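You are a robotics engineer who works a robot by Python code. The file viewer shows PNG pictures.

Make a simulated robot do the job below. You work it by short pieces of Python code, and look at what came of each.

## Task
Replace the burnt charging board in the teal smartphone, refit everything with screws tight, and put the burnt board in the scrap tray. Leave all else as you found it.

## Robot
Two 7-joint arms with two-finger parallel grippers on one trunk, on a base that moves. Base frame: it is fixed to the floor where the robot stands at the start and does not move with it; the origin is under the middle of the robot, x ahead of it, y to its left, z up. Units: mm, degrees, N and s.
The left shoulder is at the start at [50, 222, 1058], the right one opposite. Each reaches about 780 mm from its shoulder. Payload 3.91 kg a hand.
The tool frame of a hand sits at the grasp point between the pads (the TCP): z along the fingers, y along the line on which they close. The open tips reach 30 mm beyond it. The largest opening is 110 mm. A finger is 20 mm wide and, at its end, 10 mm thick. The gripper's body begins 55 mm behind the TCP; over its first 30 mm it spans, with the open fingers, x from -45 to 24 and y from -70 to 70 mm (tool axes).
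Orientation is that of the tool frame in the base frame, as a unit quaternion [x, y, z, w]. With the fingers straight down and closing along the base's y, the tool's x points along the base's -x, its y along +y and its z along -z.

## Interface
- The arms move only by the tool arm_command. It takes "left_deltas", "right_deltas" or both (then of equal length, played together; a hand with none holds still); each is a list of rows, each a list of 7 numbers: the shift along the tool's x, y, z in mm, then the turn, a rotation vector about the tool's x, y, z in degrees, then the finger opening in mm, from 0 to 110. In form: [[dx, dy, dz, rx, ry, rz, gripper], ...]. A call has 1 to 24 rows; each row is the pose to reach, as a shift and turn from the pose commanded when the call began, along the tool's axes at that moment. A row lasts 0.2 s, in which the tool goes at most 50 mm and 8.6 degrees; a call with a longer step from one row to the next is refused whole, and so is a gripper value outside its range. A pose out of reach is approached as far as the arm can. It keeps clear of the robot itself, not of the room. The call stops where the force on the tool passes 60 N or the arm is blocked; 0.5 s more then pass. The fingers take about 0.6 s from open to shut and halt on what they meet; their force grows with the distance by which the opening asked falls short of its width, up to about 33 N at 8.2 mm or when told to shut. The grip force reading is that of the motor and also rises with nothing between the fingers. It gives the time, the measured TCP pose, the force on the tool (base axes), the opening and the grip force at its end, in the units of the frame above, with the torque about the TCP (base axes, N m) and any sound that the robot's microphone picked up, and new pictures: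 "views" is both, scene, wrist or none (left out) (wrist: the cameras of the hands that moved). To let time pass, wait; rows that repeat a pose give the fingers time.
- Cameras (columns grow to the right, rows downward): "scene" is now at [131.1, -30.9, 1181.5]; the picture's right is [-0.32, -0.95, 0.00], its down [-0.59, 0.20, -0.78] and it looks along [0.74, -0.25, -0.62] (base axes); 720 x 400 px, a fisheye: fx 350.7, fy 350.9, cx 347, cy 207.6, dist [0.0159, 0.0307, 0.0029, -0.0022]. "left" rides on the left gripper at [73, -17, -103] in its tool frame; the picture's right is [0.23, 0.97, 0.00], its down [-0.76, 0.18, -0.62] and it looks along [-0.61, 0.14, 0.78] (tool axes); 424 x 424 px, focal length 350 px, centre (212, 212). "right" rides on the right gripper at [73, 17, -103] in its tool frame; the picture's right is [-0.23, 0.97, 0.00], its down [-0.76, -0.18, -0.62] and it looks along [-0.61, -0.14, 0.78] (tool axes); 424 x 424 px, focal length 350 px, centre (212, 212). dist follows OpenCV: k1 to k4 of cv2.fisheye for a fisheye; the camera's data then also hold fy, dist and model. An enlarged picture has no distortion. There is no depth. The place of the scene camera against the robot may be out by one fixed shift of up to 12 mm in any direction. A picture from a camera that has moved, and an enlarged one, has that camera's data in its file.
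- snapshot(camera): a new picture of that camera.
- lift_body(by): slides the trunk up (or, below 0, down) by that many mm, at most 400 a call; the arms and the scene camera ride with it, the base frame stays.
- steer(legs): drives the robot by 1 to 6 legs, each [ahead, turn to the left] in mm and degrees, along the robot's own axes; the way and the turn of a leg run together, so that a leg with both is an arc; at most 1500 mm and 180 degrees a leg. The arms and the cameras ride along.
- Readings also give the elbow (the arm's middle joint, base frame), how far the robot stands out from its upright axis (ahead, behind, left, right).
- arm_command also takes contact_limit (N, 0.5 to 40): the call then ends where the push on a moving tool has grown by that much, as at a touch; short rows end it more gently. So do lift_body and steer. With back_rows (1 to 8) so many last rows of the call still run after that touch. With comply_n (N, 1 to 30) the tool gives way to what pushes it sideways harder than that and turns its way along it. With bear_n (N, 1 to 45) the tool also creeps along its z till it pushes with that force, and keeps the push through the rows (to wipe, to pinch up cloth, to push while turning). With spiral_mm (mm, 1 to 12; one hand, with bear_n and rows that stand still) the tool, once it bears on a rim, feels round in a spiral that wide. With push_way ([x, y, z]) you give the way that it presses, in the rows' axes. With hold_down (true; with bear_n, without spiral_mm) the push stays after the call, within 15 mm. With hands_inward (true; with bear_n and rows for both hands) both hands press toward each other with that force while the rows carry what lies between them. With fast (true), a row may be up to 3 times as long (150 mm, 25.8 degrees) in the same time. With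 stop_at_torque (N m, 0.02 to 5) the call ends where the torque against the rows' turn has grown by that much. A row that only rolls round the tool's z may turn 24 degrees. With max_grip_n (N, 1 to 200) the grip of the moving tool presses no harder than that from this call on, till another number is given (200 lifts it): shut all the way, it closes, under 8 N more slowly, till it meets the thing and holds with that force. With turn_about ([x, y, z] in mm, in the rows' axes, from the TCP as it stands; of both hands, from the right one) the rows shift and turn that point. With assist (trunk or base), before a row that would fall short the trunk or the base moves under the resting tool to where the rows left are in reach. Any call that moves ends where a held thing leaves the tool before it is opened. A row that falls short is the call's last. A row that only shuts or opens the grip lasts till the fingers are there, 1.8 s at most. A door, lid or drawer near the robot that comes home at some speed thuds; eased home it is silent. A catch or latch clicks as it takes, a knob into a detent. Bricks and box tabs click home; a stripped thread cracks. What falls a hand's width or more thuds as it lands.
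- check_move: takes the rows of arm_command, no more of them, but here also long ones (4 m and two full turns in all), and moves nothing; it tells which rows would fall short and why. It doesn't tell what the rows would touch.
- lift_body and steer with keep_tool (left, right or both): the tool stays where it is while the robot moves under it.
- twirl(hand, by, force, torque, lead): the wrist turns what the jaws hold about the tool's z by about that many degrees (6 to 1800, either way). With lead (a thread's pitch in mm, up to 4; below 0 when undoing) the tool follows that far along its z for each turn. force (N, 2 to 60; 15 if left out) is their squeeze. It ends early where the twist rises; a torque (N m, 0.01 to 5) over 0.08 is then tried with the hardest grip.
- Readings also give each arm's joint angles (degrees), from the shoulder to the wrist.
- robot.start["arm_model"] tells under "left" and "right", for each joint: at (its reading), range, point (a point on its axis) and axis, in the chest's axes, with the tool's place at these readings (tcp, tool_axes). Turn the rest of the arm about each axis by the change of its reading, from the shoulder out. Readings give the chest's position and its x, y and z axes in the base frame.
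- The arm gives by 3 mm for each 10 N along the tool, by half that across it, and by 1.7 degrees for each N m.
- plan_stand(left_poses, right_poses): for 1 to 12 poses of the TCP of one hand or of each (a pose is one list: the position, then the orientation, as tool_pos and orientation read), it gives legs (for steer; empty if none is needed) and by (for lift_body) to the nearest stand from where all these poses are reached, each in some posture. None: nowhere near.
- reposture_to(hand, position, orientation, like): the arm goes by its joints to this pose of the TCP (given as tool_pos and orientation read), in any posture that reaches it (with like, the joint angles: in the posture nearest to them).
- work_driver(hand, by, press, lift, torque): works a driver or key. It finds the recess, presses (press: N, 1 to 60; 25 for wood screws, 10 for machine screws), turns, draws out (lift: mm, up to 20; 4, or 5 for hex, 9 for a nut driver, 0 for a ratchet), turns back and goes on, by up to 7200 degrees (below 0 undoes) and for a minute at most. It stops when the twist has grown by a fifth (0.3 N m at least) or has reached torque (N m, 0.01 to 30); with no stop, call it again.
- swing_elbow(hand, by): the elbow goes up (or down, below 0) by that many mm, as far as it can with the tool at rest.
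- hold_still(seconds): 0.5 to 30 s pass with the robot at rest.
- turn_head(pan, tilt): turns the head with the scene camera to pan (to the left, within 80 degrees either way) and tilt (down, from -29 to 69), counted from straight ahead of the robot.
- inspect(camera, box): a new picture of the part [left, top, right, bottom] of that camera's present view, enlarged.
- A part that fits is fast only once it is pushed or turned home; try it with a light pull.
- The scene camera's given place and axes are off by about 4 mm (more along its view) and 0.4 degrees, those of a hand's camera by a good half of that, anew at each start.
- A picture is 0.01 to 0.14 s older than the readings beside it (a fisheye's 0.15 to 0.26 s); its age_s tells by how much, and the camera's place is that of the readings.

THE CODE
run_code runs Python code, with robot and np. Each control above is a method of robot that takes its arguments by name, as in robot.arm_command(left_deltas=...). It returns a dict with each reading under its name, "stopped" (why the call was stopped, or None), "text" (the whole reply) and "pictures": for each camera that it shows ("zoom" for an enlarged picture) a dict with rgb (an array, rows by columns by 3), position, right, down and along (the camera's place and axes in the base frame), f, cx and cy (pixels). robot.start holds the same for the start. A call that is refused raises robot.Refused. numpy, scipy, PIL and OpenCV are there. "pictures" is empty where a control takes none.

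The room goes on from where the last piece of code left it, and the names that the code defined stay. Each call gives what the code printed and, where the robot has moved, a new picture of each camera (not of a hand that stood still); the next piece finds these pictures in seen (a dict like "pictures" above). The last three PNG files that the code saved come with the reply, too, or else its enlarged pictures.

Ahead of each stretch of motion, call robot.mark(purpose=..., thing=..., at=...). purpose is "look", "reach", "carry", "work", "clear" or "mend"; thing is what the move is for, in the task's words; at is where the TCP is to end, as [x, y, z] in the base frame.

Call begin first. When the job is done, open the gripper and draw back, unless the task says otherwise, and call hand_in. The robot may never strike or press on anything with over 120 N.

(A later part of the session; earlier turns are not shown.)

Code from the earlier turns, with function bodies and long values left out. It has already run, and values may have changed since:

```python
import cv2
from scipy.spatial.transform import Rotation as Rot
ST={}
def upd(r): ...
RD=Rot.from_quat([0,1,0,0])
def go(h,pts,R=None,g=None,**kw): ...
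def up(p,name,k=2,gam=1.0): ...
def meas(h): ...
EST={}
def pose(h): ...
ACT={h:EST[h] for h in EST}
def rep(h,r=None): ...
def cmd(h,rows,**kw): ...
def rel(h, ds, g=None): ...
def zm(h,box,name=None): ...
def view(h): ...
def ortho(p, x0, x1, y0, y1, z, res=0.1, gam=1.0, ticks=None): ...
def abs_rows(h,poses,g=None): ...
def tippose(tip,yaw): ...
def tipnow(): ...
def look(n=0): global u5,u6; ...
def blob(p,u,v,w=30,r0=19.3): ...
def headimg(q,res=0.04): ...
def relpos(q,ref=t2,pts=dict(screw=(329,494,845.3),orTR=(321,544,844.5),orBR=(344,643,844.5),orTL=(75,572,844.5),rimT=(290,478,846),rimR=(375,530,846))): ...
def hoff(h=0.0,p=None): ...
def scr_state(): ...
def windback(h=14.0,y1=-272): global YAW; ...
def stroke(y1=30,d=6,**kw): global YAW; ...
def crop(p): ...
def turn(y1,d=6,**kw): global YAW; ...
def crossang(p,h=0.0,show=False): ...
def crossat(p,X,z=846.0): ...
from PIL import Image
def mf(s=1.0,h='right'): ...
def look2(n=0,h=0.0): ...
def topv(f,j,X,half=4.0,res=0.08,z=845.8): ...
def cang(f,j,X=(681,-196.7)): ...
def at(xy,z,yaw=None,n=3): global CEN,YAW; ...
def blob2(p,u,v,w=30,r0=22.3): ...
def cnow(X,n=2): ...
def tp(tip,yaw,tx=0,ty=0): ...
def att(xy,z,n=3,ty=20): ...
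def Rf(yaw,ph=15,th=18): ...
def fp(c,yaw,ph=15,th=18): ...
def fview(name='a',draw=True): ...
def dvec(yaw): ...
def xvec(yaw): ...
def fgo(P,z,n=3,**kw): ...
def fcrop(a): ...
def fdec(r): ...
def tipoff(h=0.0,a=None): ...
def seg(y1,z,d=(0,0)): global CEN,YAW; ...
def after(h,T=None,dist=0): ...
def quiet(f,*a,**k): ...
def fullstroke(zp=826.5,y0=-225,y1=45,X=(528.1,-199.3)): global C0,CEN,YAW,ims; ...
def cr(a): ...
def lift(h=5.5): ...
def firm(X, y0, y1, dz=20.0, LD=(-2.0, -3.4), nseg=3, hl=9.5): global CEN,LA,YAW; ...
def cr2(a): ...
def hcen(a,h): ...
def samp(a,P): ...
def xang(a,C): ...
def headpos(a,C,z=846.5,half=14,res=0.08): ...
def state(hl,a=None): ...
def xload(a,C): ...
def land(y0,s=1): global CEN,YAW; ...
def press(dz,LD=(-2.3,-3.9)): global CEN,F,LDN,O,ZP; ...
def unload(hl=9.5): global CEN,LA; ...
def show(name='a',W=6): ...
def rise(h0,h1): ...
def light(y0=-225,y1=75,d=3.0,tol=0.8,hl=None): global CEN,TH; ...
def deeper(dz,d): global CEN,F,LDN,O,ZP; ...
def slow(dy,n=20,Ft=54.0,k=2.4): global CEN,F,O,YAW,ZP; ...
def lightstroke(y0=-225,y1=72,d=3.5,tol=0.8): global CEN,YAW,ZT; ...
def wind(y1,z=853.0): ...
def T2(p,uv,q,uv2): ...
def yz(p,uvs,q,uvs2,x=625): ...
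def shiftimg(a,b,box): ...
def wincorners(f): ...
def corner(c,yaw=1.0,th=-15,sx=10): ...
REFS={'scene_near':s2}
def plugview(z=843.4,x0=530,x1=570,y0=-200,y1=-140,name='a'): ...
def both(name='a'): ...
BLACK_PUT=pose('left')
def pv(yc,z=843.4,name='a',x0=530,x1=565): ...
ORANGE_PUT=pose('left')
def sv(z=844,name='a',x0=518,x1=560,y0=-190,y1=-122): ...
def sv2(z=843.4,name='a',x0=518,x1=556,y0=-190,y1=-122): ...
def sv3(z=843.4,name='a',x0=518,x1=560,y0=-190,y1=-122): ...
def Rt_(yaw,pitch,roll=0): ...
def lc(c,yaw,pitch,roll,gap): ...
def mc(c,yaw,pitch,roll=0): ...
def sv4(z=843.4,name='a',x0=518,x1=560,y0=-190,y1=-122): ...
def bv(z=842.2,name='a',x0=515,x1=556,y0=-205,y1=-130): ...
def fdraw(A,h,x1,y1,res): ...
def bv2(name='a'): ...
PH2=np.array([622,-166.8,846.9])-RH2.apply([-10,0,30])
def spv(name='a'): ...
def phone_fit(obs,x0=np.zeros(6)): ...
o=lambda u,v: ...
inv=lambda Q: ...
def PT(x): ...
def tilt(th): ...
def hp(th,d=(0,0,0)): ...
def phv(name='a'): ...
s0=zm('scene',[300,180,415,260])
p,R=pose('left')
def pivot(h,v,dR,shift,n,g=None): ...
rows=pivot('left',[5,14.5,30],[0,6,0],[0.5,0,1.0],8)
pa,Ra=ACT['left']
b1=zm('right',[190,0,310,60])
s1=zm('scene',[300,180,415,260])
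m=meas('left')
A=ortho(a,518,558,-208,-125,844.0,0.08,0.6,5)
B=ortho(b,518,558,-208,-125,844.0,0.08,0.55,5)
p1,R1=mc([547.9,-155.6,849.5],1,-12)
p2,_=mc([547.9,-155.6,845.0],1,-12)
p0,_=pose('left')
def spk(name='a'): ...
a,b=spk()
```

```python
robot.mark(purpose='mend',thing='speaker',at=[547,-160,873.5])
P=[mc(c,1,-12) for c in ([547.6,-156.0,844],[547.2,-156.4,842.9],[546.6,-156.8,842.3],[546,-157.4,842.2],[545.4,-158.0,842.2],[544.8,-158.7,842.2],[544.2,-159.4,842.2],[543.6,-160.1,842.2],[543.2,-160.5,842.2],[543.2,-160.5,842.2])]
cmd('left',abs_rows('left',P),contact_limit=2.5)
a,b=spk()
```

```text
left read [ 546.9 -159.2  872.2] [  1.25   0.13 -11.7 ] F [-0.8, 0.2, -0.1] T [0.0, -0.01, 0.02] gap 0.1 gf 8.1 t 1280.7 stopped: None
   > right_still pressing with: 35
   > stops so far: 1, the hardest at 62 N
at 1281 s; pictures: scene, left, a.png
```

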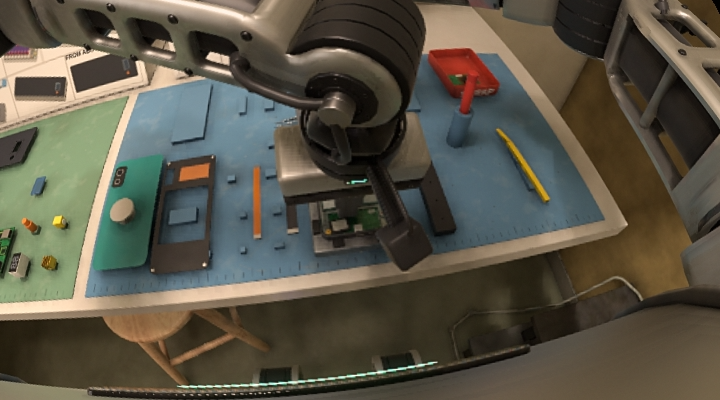

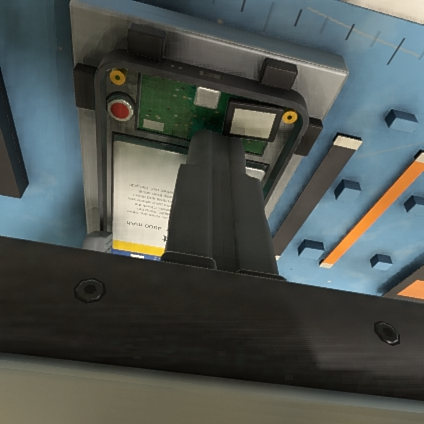

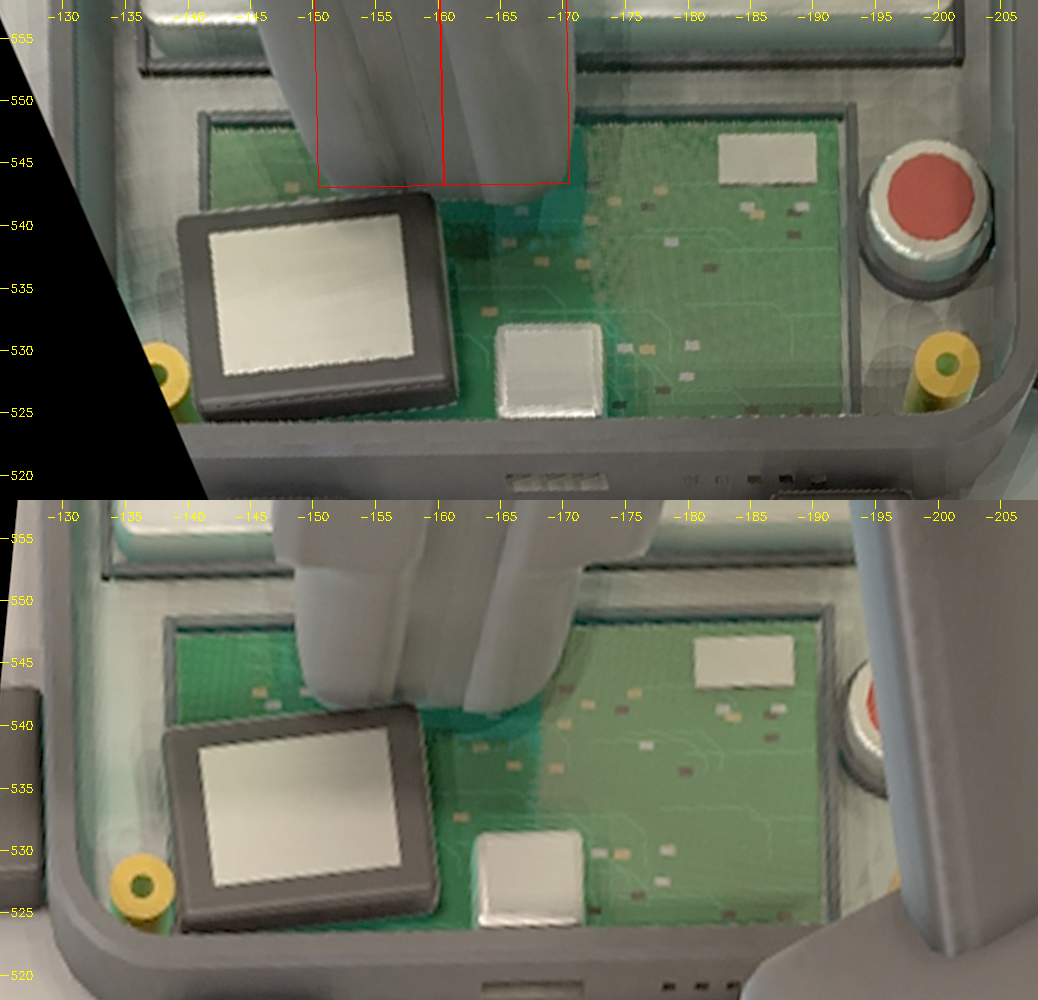

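```python
P=[mc(c,1,-12) for c in ([542.9,-160.8,842.2],[542.6,-161.1,842.2],[542.3,-161.4,842.2],[542.1,-161.6,842.2],[542.1,-161.6,842.2])]
cmd('left',abs_rows('left',P),contact_limit=2.5)
def spk(name='a',box=[130,50,320,175]):
    a=zm('left',box);b=zm('scene',[320,195,405,245])
    A=fdraw(ortho(a,518,558,-190,-125,844.0,0.08,0.6,5),'left',558,-125,0.08);B=ortho(b,518,558,-190,-125,844.0,0.08,0.55,5)
    Image.fromarray(np.vstack([A,B])).save(name+'.png');return a,b
def label(p,z=843.95,c=(534,-151)):
    res=0.05;x1=c[0]+16;y1=c[1]+20
    im=ortho(p,c[0]-16,x1,c[1]-20,y1,z,res,1.0).astype(float);g=im.min(2)
    r0,c0=int(16/res),int(20/res);v=np.median(g[r0-30:r0+30,c0-30:c0+30])
    m=(g>v*0.6).astype(np.uint8);m=cv2.morphologyEx(m,cv2.MORPH_OPEN,np.ones((9,9)))
    n,L=cv2.connectedComponents(m);m=(L==L[r0,c0]).astype(np.uint8)
    (u,w),(a,b),t=cv2.minAreaRect(np.argwhere(m)[:,::-1].astype(np.float32))
    if a<b: a,b,t=b,a,t-90
    t=(t+90)%180-90
    return np.round([x1-w*res,y1-u*res,-t,a*res,b*res],2)
def boss(p,c=(527.3,-136.8),z=844.2):
    res=0.05;x1=c[0]+5;y1=c[1]+5
    im=ortho(p,c[0]-5,x1,c[1]-5,y1,z,res,1.0).astype(float);g=im[...,0]-im[...,2]
    m=(g>0.7*np.percentile(g,93)).astype(np.uint8);m=cv2.morphologyEx(m,cv2.MORPH_OPEN,np.ones((7,7)))
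    n,L,s,_=cv2.connectedComponentsWithStats(m);k=1+np.argmax(s[1:,4])
    cs,_=cv2.findContours((L==k).astype(np.uint8),cv2.RETR_EXTERNAL,cv2.CHAIN_APPROX_NONE)
    (u,w),r=cv2.minEnclosingCircle(max(cs,key=len));return np.round([x1-w*res,y1-u*res,r*res],2)
a,b=spk()
for q in(a,b): print(label(q),boss(q))
```

```text
left read [ 546.7 -162.6  873.4] [  1.25   0.13 -11.7 ] F [0.2, -0.4, -0.2] T [0.0, 0.0, -0.01] gap 0.1 gf 7.2 t 1281.9 stopped: None
   > right_still pressing with: 35
   > stops so far: 1, the hardest at 62 N
[ 533.99 -148.52    1.74   15.26   11.36] [ 527.77 -135.94    2.59]
[ 533.16 -149.23    2.35   15.17   11.22] [ 527.07 -136.33    2.52]
at 1282 s; pictures: scene, a.png
```

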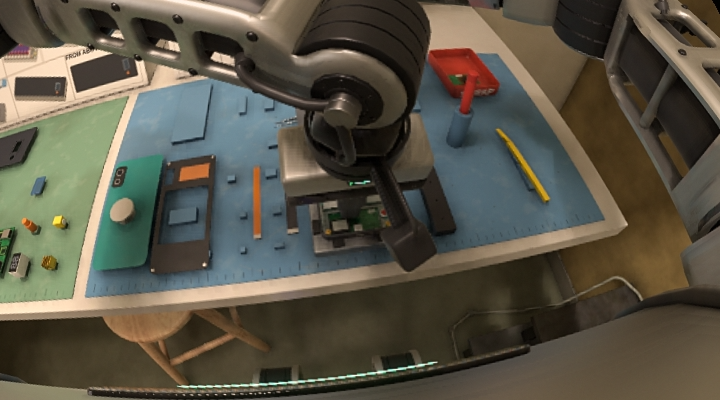

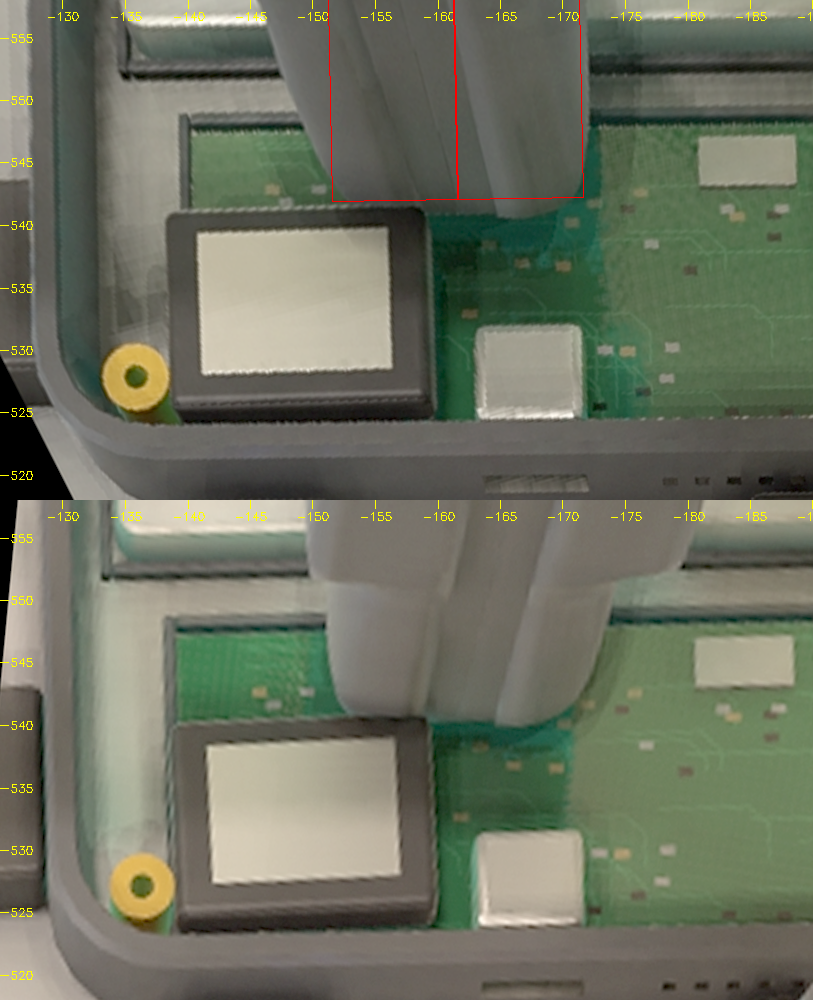

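```python
for k in('scene_near','left_near'):
    try: print(k,label(REFS[k]),boss(REFS[k]))
    except Exception as e: print(e)
robot.mark(purpose='mend',thing='speaker',at=[537.5,-154,875])
Y,PI,RO,G=1,-12,1.6,19
pa,Rr=lc([533.8,-144.8,844.9],Y,PI,RO,G)
print([np.round(pa+Rr.apply(v),1) for v in ([10,G/2,30],[10,G/2+10,30],[10,-G/2,30],[10,-G/2-10,30])])
p0,_=pose('left')
go('left',[p0+[0.6,0,5],pa+[0,0,2.5],pa],Rr,G,n=10,rnd=2.5,rspan=(0.2,0.8),gspan=(0.25,0.75),hold=1,contact_limit=2.5)
a,b=spk(box=[120,50,310,175])
for q in(a,b): print(boss(q))
```

```text
scene_near [ 532.25 -151.95    1.24   14.99   11.03] [ 526.45 -137.08    2.52]
left_near [ 532.97 -151.78    1.06   15.23   11.22] [ 527.09 -136.81    2.6 ]
[array([ 533.8, -144.8,  844.9]), array([ 533.6, -134.8,  845.2]), array([ 534.1, -163.8,  844.4]), array([ 534.3, -173.8,  844.1])]
left read [ 536.9 -155.1  874.6] [  0.88   1.47 -11.81] F [-0.2, -0.5, 1.1] T [-0.04, 0.03, 0.0] gap 19.1 gf 0.0 t 1284.3 stopped: None
   > right_still pressing with: 35
   > heard: snap
   > stops so far: 1, the hardest at 62 N
[ 527.78 -136.74    2.59]
[ 526.96 -136.19    2.53]
at 1284 s; pictures: scene, left, a.png
```

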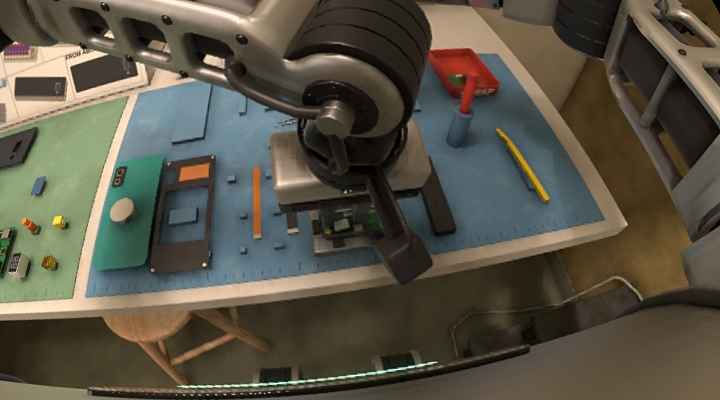

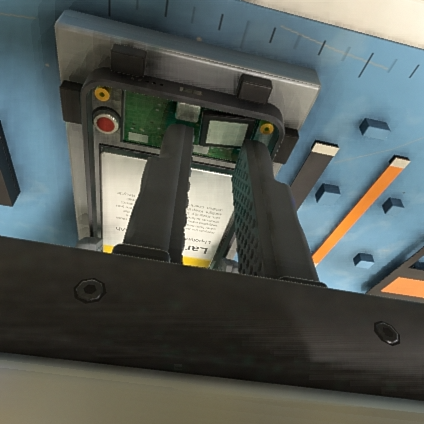

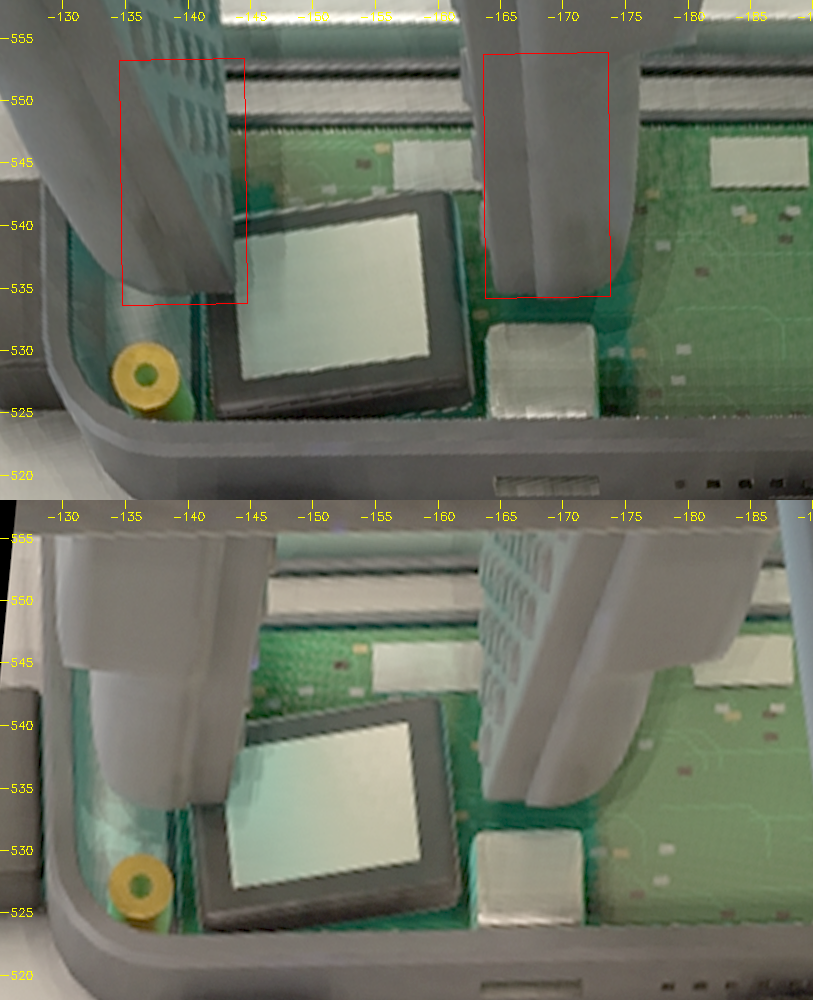

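```python
mf(0.5,'left')
a,b=spk(box=[120,50,310,175])
for q in(a,b): print(label(q),boss(q))
```

```text
mean [-0.09, -1.0, 1.76] [0.6, -1.3, 1.4] [0.0, 0.02, -0.01] [536.7, -154.6, 874.7] None
[ 533.76 -152.26    4.57   15.16   11.27] [ 527.9  -137.24    2.57]
[ 532.96 -151.12    5.13   15.05   11.05] [ 527.04 -136.22    2.54]
at 1285 s; pictures: scene, a.png
```

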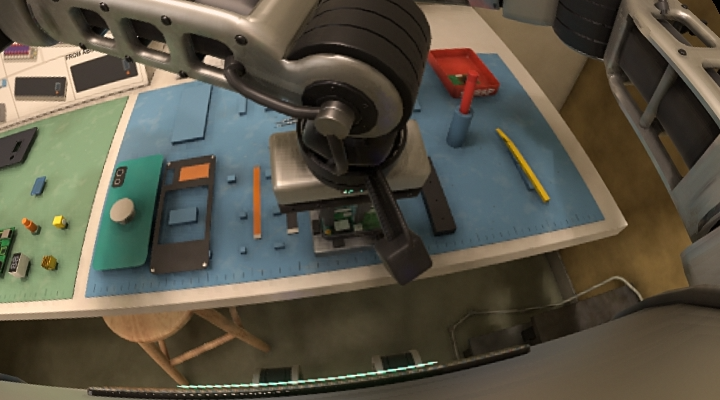

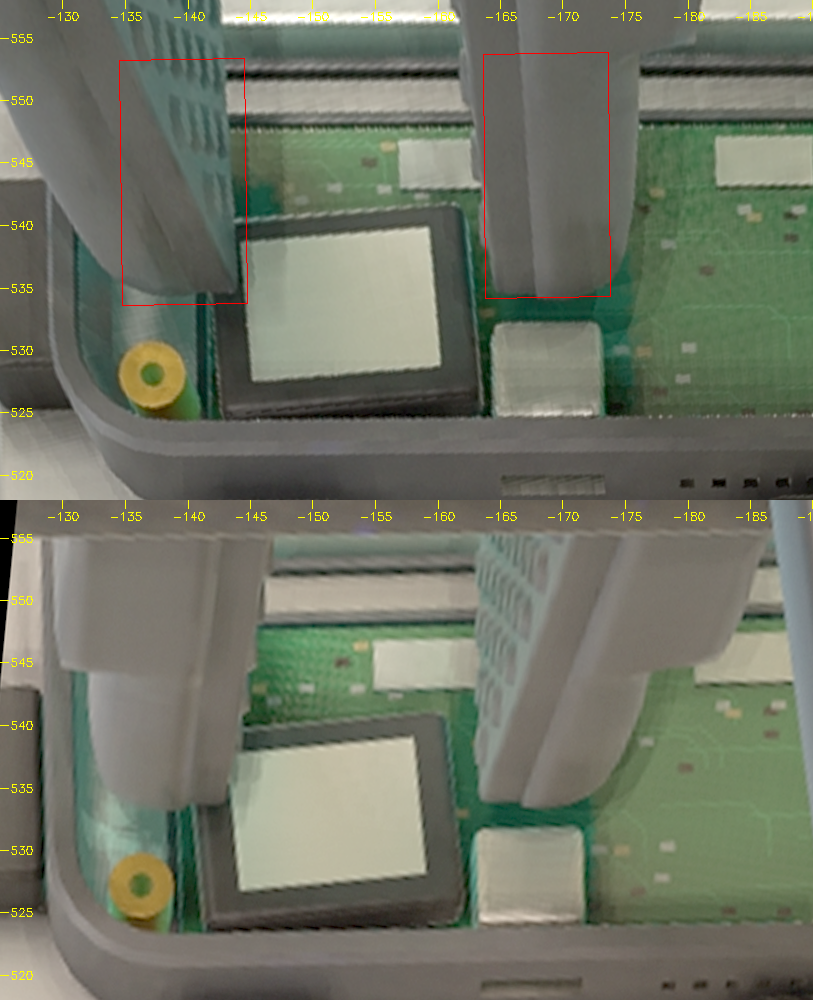

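```python
robot.mark(purpose='clear',thing='speaker',at=[540,-155,885])
cmd('left',rel('left',[[0,0,1],[0,0,2.5],[0.5,0,5],[2,0,8],[4,0,10],[4,0,10]]))
a,b=spk(box=[110,40,300,165])
for q in(a,b): print(label(q),boss(q))
print(BLACK_PUT,ORANGE_PUT)
```

```text
left read [ 540.3 -154.6  885.6] [  0.88   1.47 -11.81] F [-0.7, 1.0, -0.6] T [0.01, -0.01, -0.02] gap 18.9 gf 0.0 t 1286.7 stopped: None
   > right_still pressing with: 35
   > stops so far: 1, the hardest at 62 N
[ 533.75 -151.71    4.76   15.23   11.28] [ 527.98 -136.72    2.59]
[ 533.01 -151.19    5.22   15.12   11.14] [ 527.21 -136.34    2.52]
(array([544.19, -98.15, 854.56]), Rotation.from_matrix(array([[-0.96, -0.02,  0.26],
                            [-0.02,  1.  , -0.  ],
                            [-0.26, -0.01, -0.97]]))) (array([542.34, -59.14, 853.82]), Rotation.from_matrix(array([[-0.97, -0.02,  0.26],
                            [-0.02,  1.  ,  0.  ],
                            [-0.26,  0.  , -0.97]])))
at 1287 s; pictures: scene, left, a.png
```

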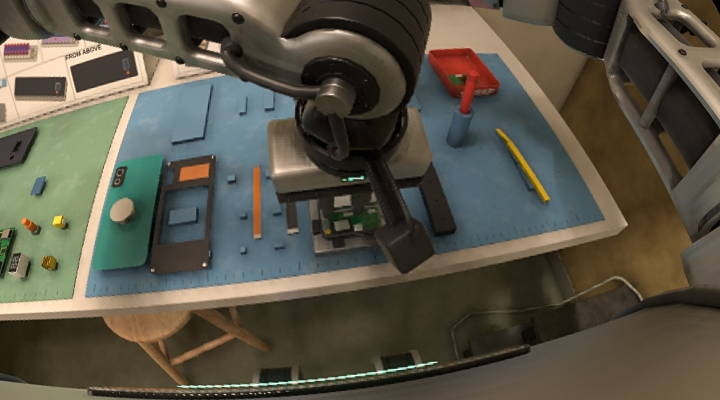

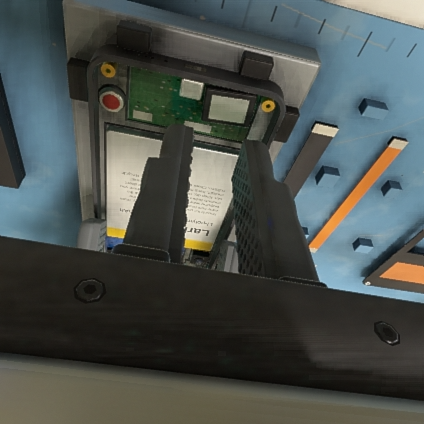

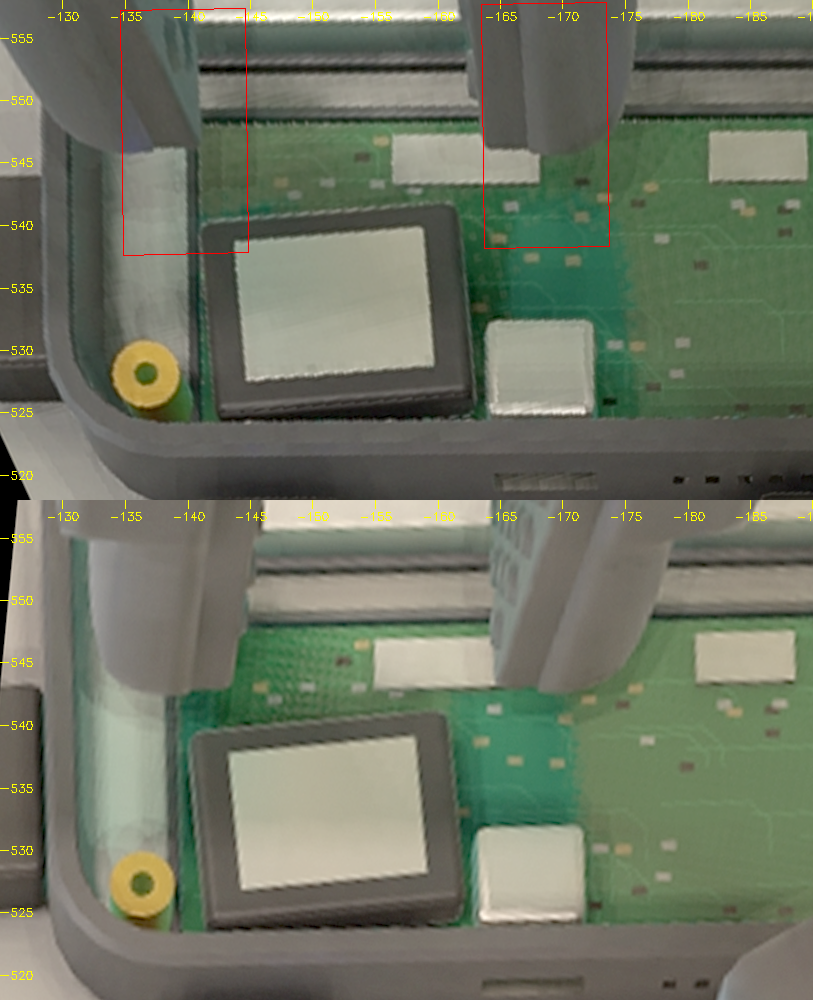

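```python
robot.mark(purpose='work',thing='speaker',at=[545.5,-155,873.5])
p1,R1=mc([544.4,-155.3,846.5],1,-12);p2,_=mc([544.0,-155.3,842.4],1,-12)
go('left',[p1,p2],R1,0,n=8,rnd=2.5,rspan=(0,0.6),gspan=(0,0.5),contact_limit=2.5)
P=[mc([x,-155.3,842.3],1,-12) for x in (543.4,542.8,542.3,541.9,541.9)]
cmd('left',abs_rows('left',P),contact_limit=1.5)
mf(0.5,'left')
a,b=spk(box=[110,50,300,175])
for q in(a,b): print(label(q),boss(q))
```

```text
left read [ 546.8 -155.6  872.2] [  1.23   0.36 -11.82] F [0.8, -0.4, -0.3] T [0.02, 0.02, 0.0] gap 0.4 gf 0.1 t 1288.5 stopped: None
   > right_still pressing with: 35
   > stops so far: 1, the hardest at 62 N
left read [ 545.5 -155.2  872.3] [  1.23   0.36 -11.82] F [0.1, 1.0, 0.6] T [0.02, -0.04, -0.05] gap 0.3 gf 0.0 t 1290.0 stopped: stopped in row 5 (left hand): the force on the tool changed by as much as was asked; the commanded pose now lies on the row's line, as far along as the tool got
   > right_still pressing with: 35
   > stops so far: 1, the hardest at 62 N
   > stopped in row 5 (left hand): the force on the tool changed by as much as was asked; the commanded pose now lies on the row's line, as far along as the tool got
   est [ 546.05 -154.96  872.46]
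mean [0.56, 0.75, 0.32] [-0.6, 0.5, -0.4] [-0.01, -0.04, 0.0] [545.5, -155.3, 872.3] None
[ 533.15 -151.18    5.07   15.13   11.26] [ 527.31 -136.36    2.57]
[ 532.94 -151.11    5.31   15.21   11.27] [ 527.19 -136.31    2.52]
at 1290 s; pictures: scene, left, a.png
```

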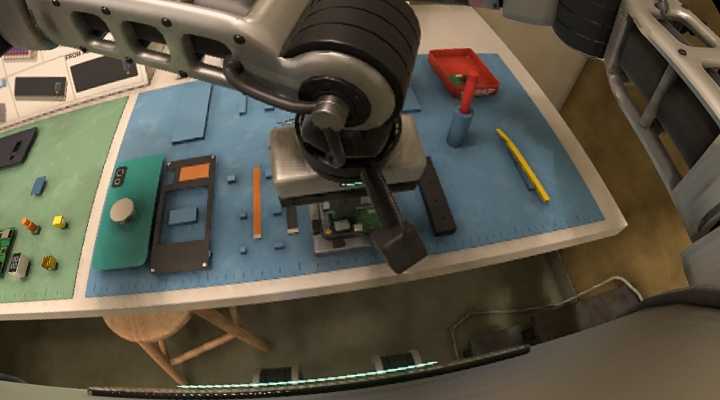

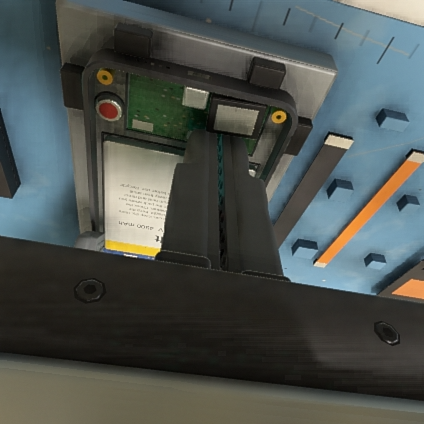

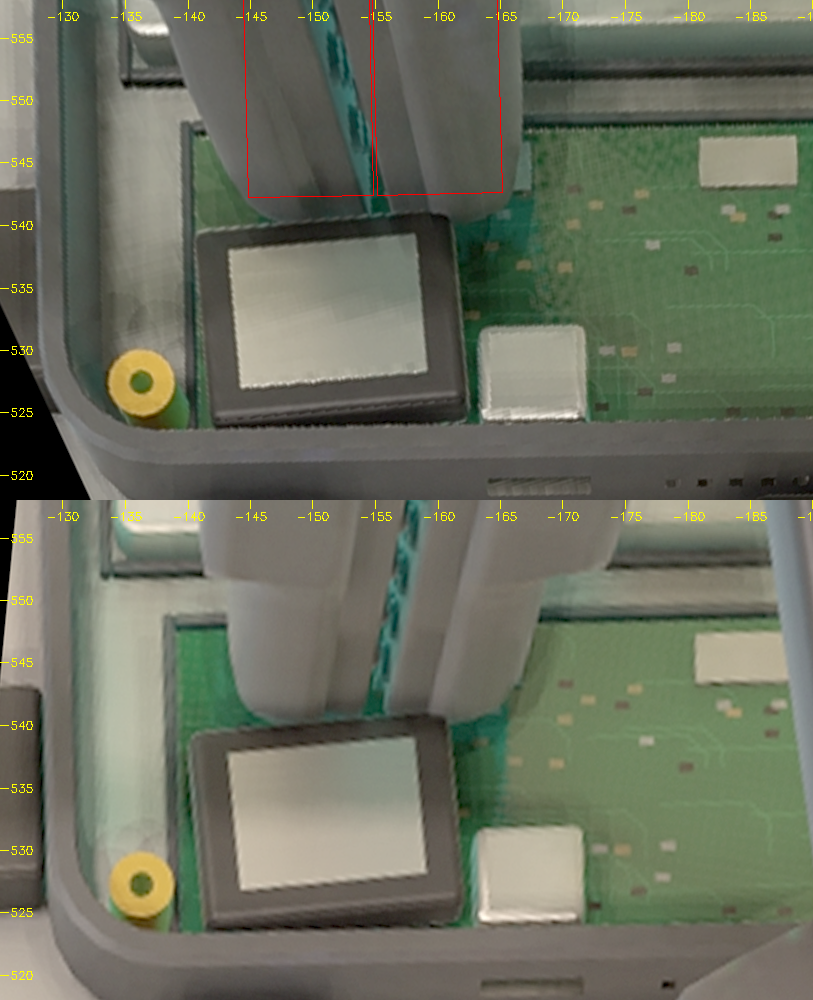

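```python
cmd('left',rel('left',[[-0.3,0,0],[-0.6,0,0],[-0.9,0,0],[-0.9,0,0],[-0.9,0,0],[-0.9,0,0]]))
a,b=spk(box=[110,50,300,175])
for q in(a,b): print(label(q),boss(q))
```

```text
left read [ 545.1 -155.3  872.7] [  1.12   0.35 -12.06] F [2.9, 0.2, -1.2] T [-0.01, -0.09, 0.02] gap 0.3 gf 0.0 t 1291.7 stopped: None
   > left_mean force: [2.54, 0.36, -0.96]
   > right_mean force: [-1.66, -3.88, 33.88]
   > right_still pressing with: 35
   > stops so far: 1, the hardest at 62 N
[ 533.06 -151.26    4.76   15.14   11.28] [ 527.3  -136.45    2.58]
[ 532.86 -151.09    4.74   15.24   11.29] [ 527.17 -136.23    2.51]
at 1292 s; pictures: scene, a.png
```

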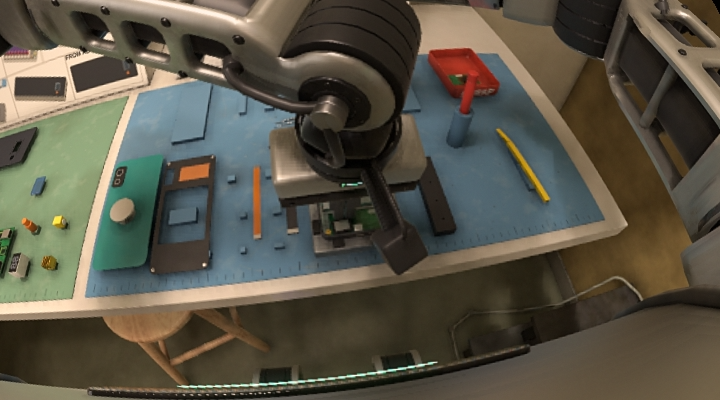

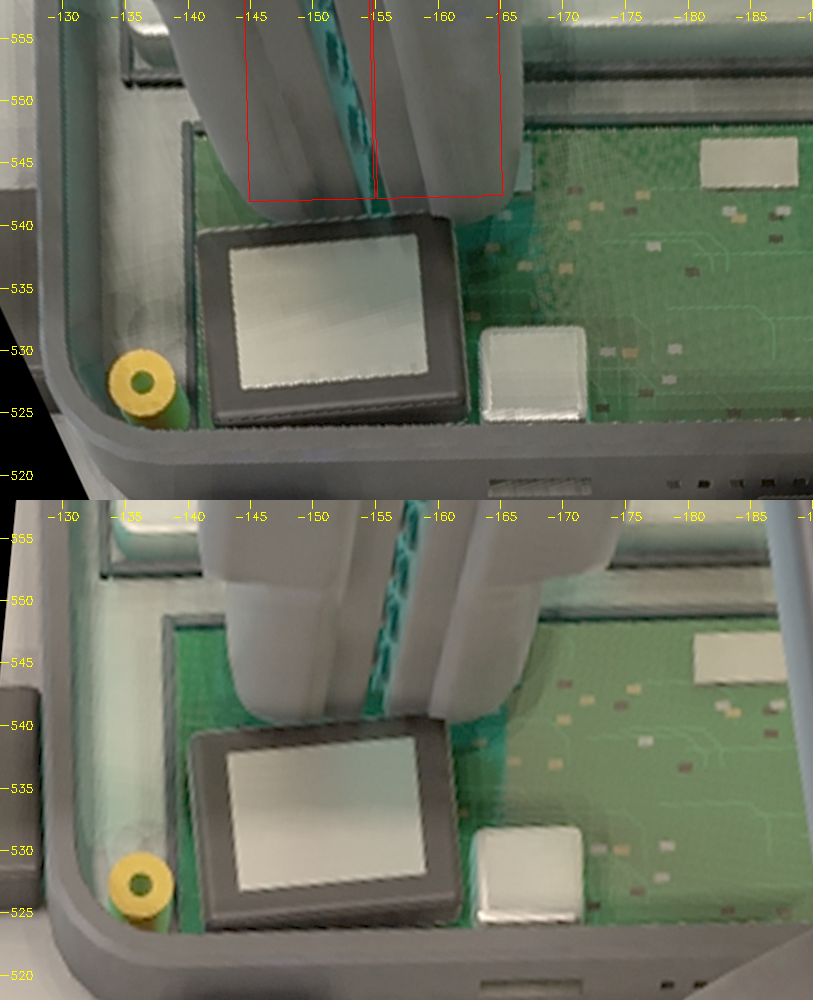

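```python
b=zm('scene',[235,150,320,255])
A=ortho(b,530,660,-120,-40,824.0,0.125,0.7,10)
Image.fromarray(A).save('a.png')
Image.fromarray(np.vstack([ortho(REFS['left_plugs'],530,570,-200,-140,843.4,0.08,0.6,5),ortho(REFS['right_far'],630,670,-200,-140,843.4,0.08,0.6,5)])).save('b.png')
c=zm('right',[140,200,290,290])
Image.fromarray(np.vstack([ortho(c,630,670,-200,-140,840.8,0.08,0.6,5),ortho(REFS['right_far'],630,670,-200,-140,840.8,0.08,0.6,5)])).save('c.png')
print(PH2,ACT['right'][0],REFS['right_far'].keys())
```

```text
[ 634.64 -166.57  875.88] [ 631.99 -165.87  873.92] dict_keys(['position', 'right', 'down', 'along', 'f', 'cx', 'cy', 'age_s', 'rgb', 'h', 'tcp', 'R'])
at 1292 s; pictures: a.png, b.png, c.png
```

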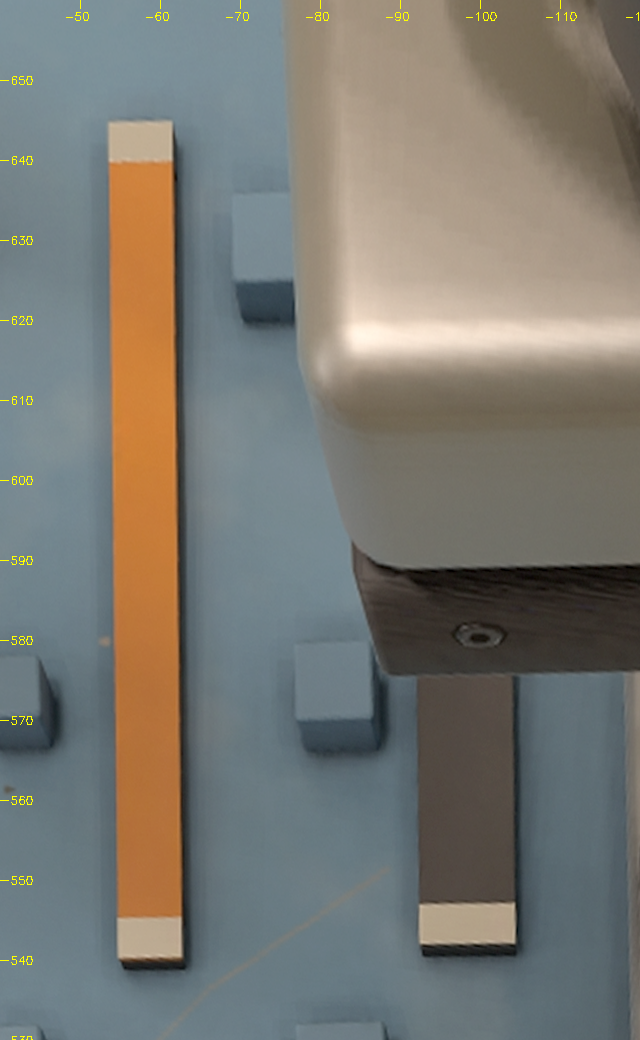

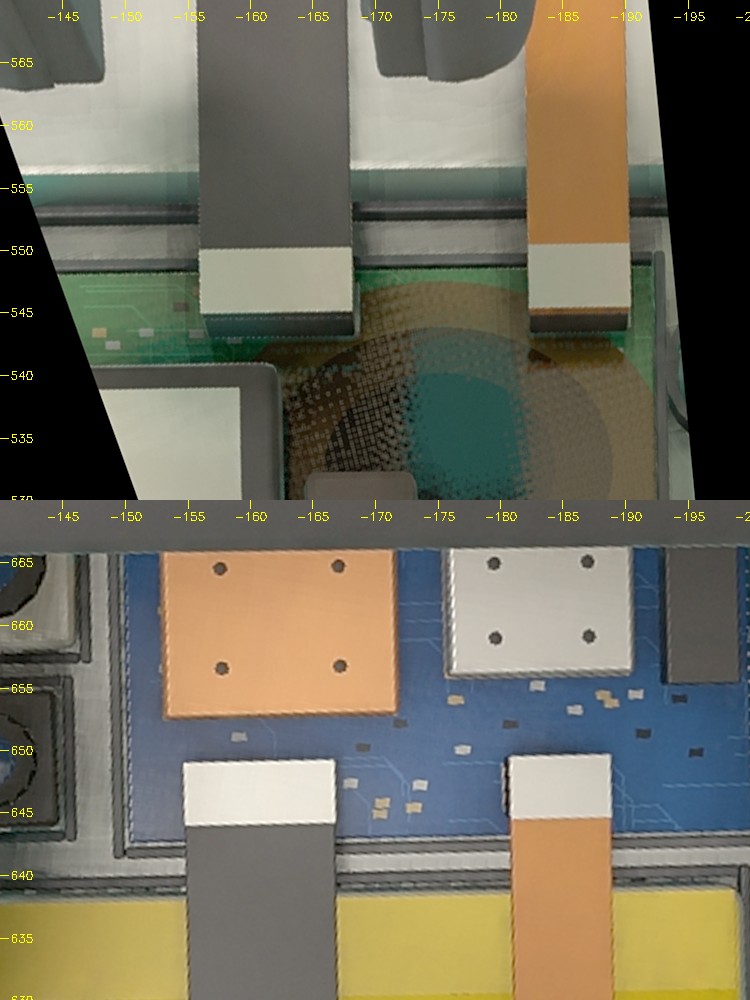

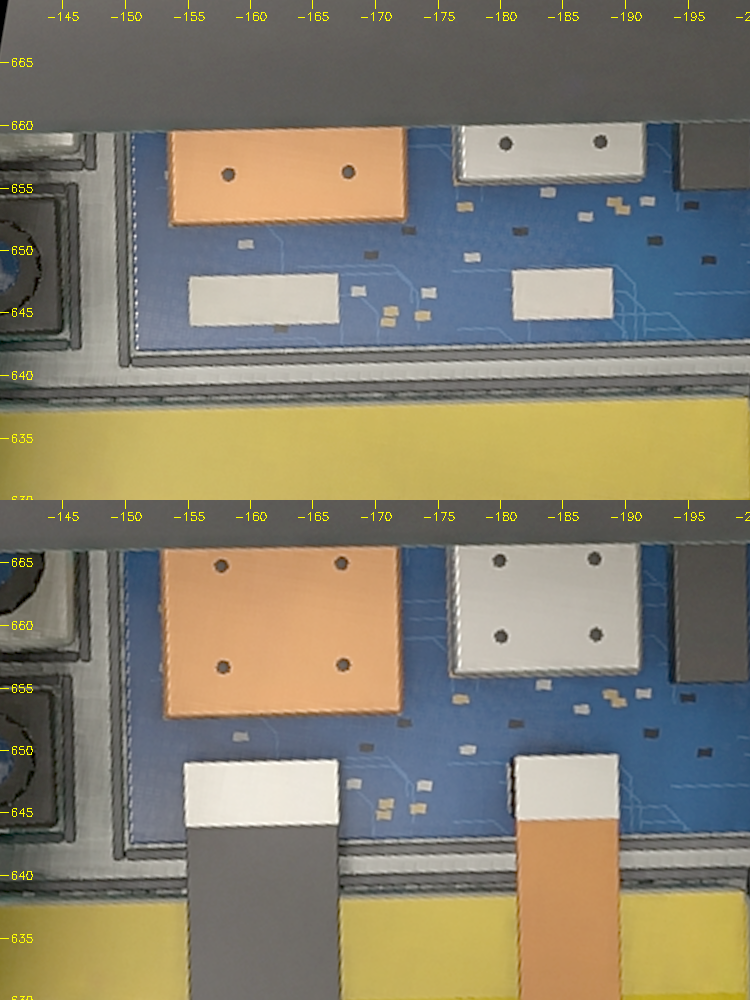

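```python
robot.mark(purpose='reach',thing='black flex cable',at=[544.2,-98.4,856])
cmd('left',rel('left',[[1,0,0],[2,0,0],[2.5,0,1]]))
Rr_=pose('right')[1]
r=upd(robot.arm_command(right_deltas=[[0,0,0,0,0,0,66.0]]*4,bear_n=15,hold_down=True,push_way=[float(v) for v in Rr_.inv().apply([0,0,-1])]));rep('right',r);after('right')
p0,_=pose('left')
pg,Rg=corner([542.4,-98.4,826.5],0.8,-15)
go('left',[[p0[0],p0[1],886],[pg[0],pg[1],886],pg],Rg,17,n=12,rnd=7,rspan=(0.1,0.7),gspan=(0.2,0.6),hold=1)
def cv(yc,z=824.2,name='a',x0=530,x1=565):
    a=zm('left',[150,70,290,180]);Image.fromarray(fdraw(ortho(a,x0,x1,yc-25,yc+25,z,0.06,0.6,5),'left',x1,yc+25,0.06)).save(name+'.png');return a
a=cv(-98.4)
```

```text
left read [ 546.7 -154.5  873.5] [  1.12   0.35 -11.82] F [0.6, 0.1, -0.3] T [0.03, 0.0, -0.03] gap 0.4 gf 0.0 t 1292.7 stopped: None
   > right_still pressing with: 35
   > stops so far: 1, the hardest at 62 N
right read [ 632.3 -164.3  876. ] [ 1.18 -0.46 42.34] F [1.0, -2.3, 15.8] T [0.26, 0.16, 0.17] gap 66.0 gf 0.1 t 1293.7 stopped: None
   > left_mean force: [-0.07, -0.09, -0.06]
   > right_mean force: [1.35, -1.95, 20.13]
   > right_still pressing with: 15
   > stops so far: 1, the hardest at 62 N
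left read [544.1 -99.9 857.2] [  0.92   0.01 -14.93] F [-0.1, 0.2, 0.4] T [0.0, 0.0, -0.03] gap 16.9 gf 0.0 t 1297.1 stopped: None
   > right_still pressing with: 15
   > stops so far: 1, the hardest at 62 N
at 1297 s; pictures: scene, left, a.png
```

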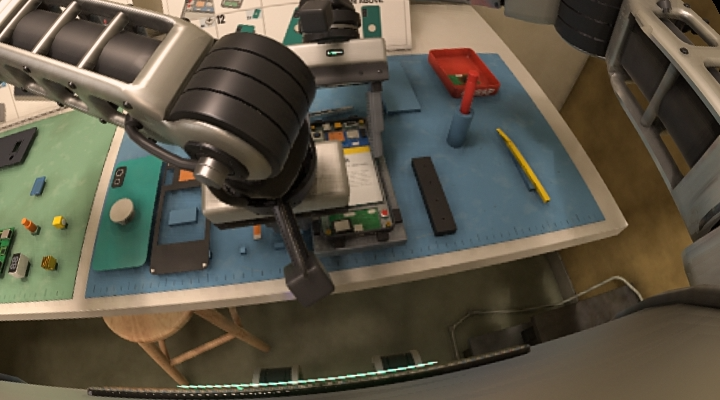

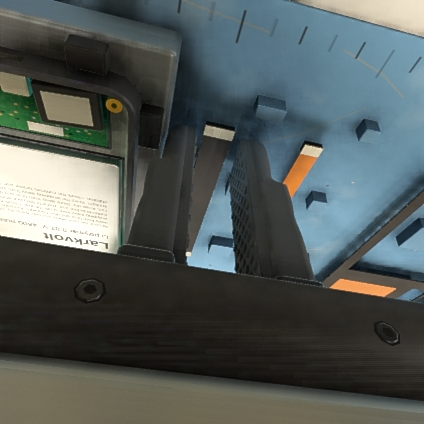

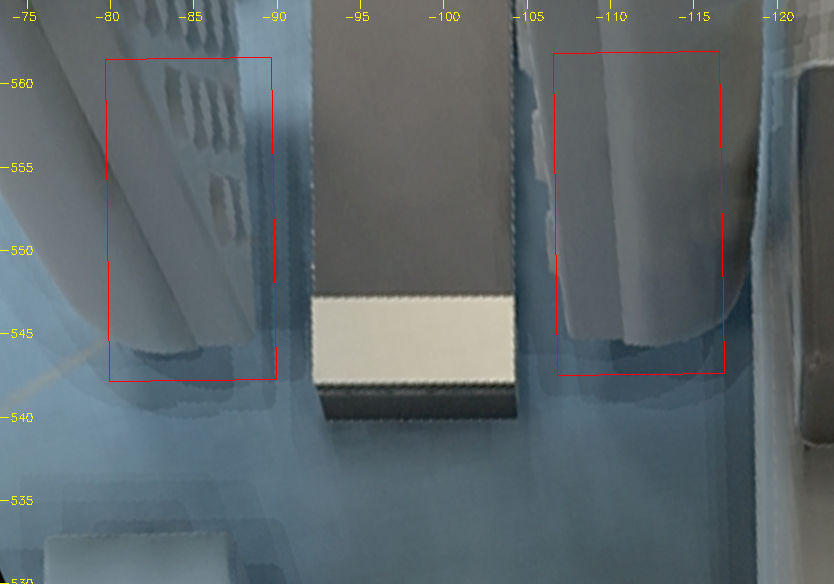

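```python
P=[corner([542.2,-98.3,z],0.8,-15) for z in (825.2,824.0,823.2,822.6,822.1,821.6,821.1,820.6,820.1)]
cmd('left',abs_rows('left',P),contact_limit=2.2)
p,R=pose('left');print('corner',p+R.apply([10,0,30]))
mf(0.5,'left')
a=cv(-98.4)
```

```text
left read [544.2 -99.9 854.3] [  0.92   0.01 -14.93] F [-0.1, 0.1, 0.4] T [0.03, -0.03, 0.0] gap 16.9 gf 0.2 t 1299.3 stopped: stopped in row 9 (left hand): the force on the tool changed by as much as was asked; the commanded pose now lies on the row's line, as far along as the tool got
   > right_still pressing with: 15
   > stops so far: 1, the hardest at 62 N
   > stopped in row 9 (left hand): the force on the tool changed by as much as was asked; the commanded pose now lies on the row's line, as far along as the tool got
   est [543.93 -99.4  854.1 ]
corner [541.95 -99.57 822.54]
mean [0.08, 0.4, -0.18] [0.6, -0.5, 0.4] [-0.04, -0.02, -0.01] [544.2, -100.0, 854.3] None
at 1300 s; pictures: scene, left, a.png
```

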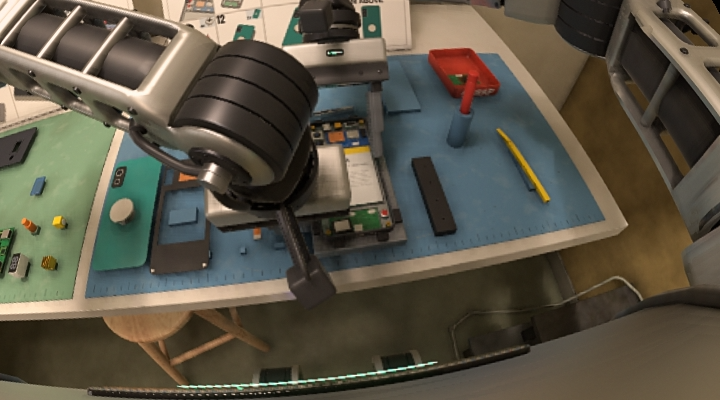

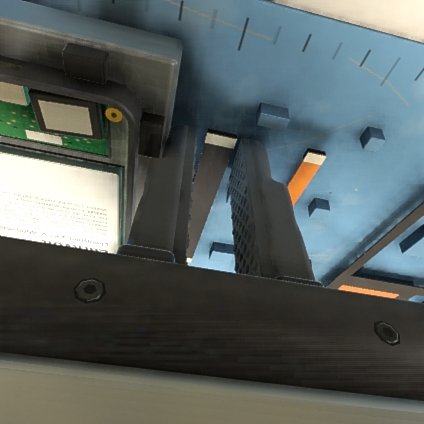

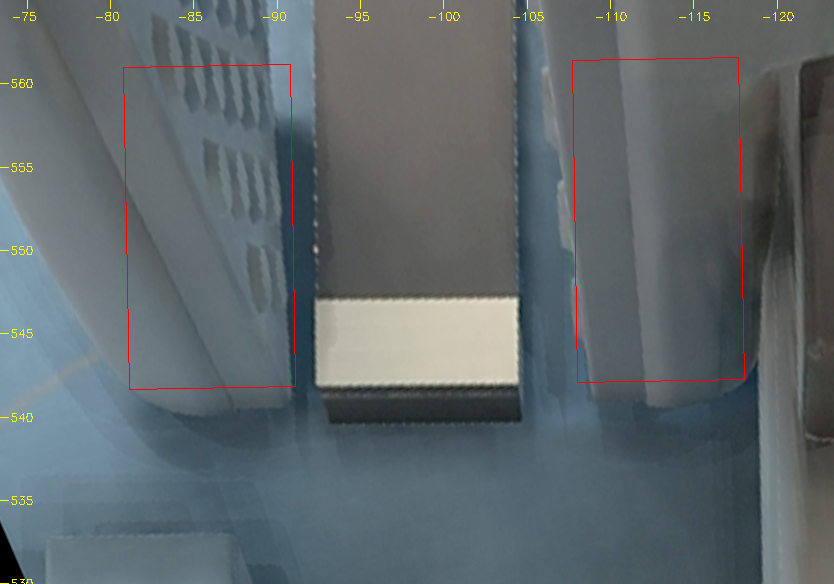

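```python
cmd('left',rel('left',[[0,1.0,0.5],[0,1.1,0.5],[0,1.1,0.5],[0,1.1,0.5],[0,1.1,0.5],[0,1.1,0.5]],[15.5,14,12,7,5,5]),max_grip_n=15)
a0=cv(-98.4,name='b')
robot.mark(purpose='carry',thing='black flex cable',at=[547,-162.2,874])
cmd('left',rel('left',[[0,0,1],[0,0,3],[0,0,6],[0,0,9],[0,0,10]]))
a=view('left');up(a,'a',2,0.7)
b=zm('scene',[235,150,320,255]);Image.fromarray(ortho(b,530,660,-120,-40,834.0,0.125,0.7,10)).save('c.png')
```

```text
left read [543.2 -97.5 854.8] [  0.83  -0.12 -14.95] F [-0.8, 0.0, 0.1] T [0.0, -0.01, 0.02] gap 11.6 gf 13.7 t 1301.5 stopped: None
   > left_mean force: [0.05, 0.06, -0.07]
   > right_mean force: [1.15, -2.2, 16.52]
   > right_still pressing with: 15
   > stops so far: 1, the hardest at 62 N
left read [543.4 -98.4 864.5] [  0.83  -0.12 -14.95] F [0.3, 0.9, -0.1] T [-0.01, 0.0, -0.06] gap 11.5 gf 13.2 t 1302.8 stopped: None
   > right_still pressing with: 15
   > stops so far: 1, the hardest at 62 N
at 1303 s; pictures: scene, left, b.png, a.png, c.png
```

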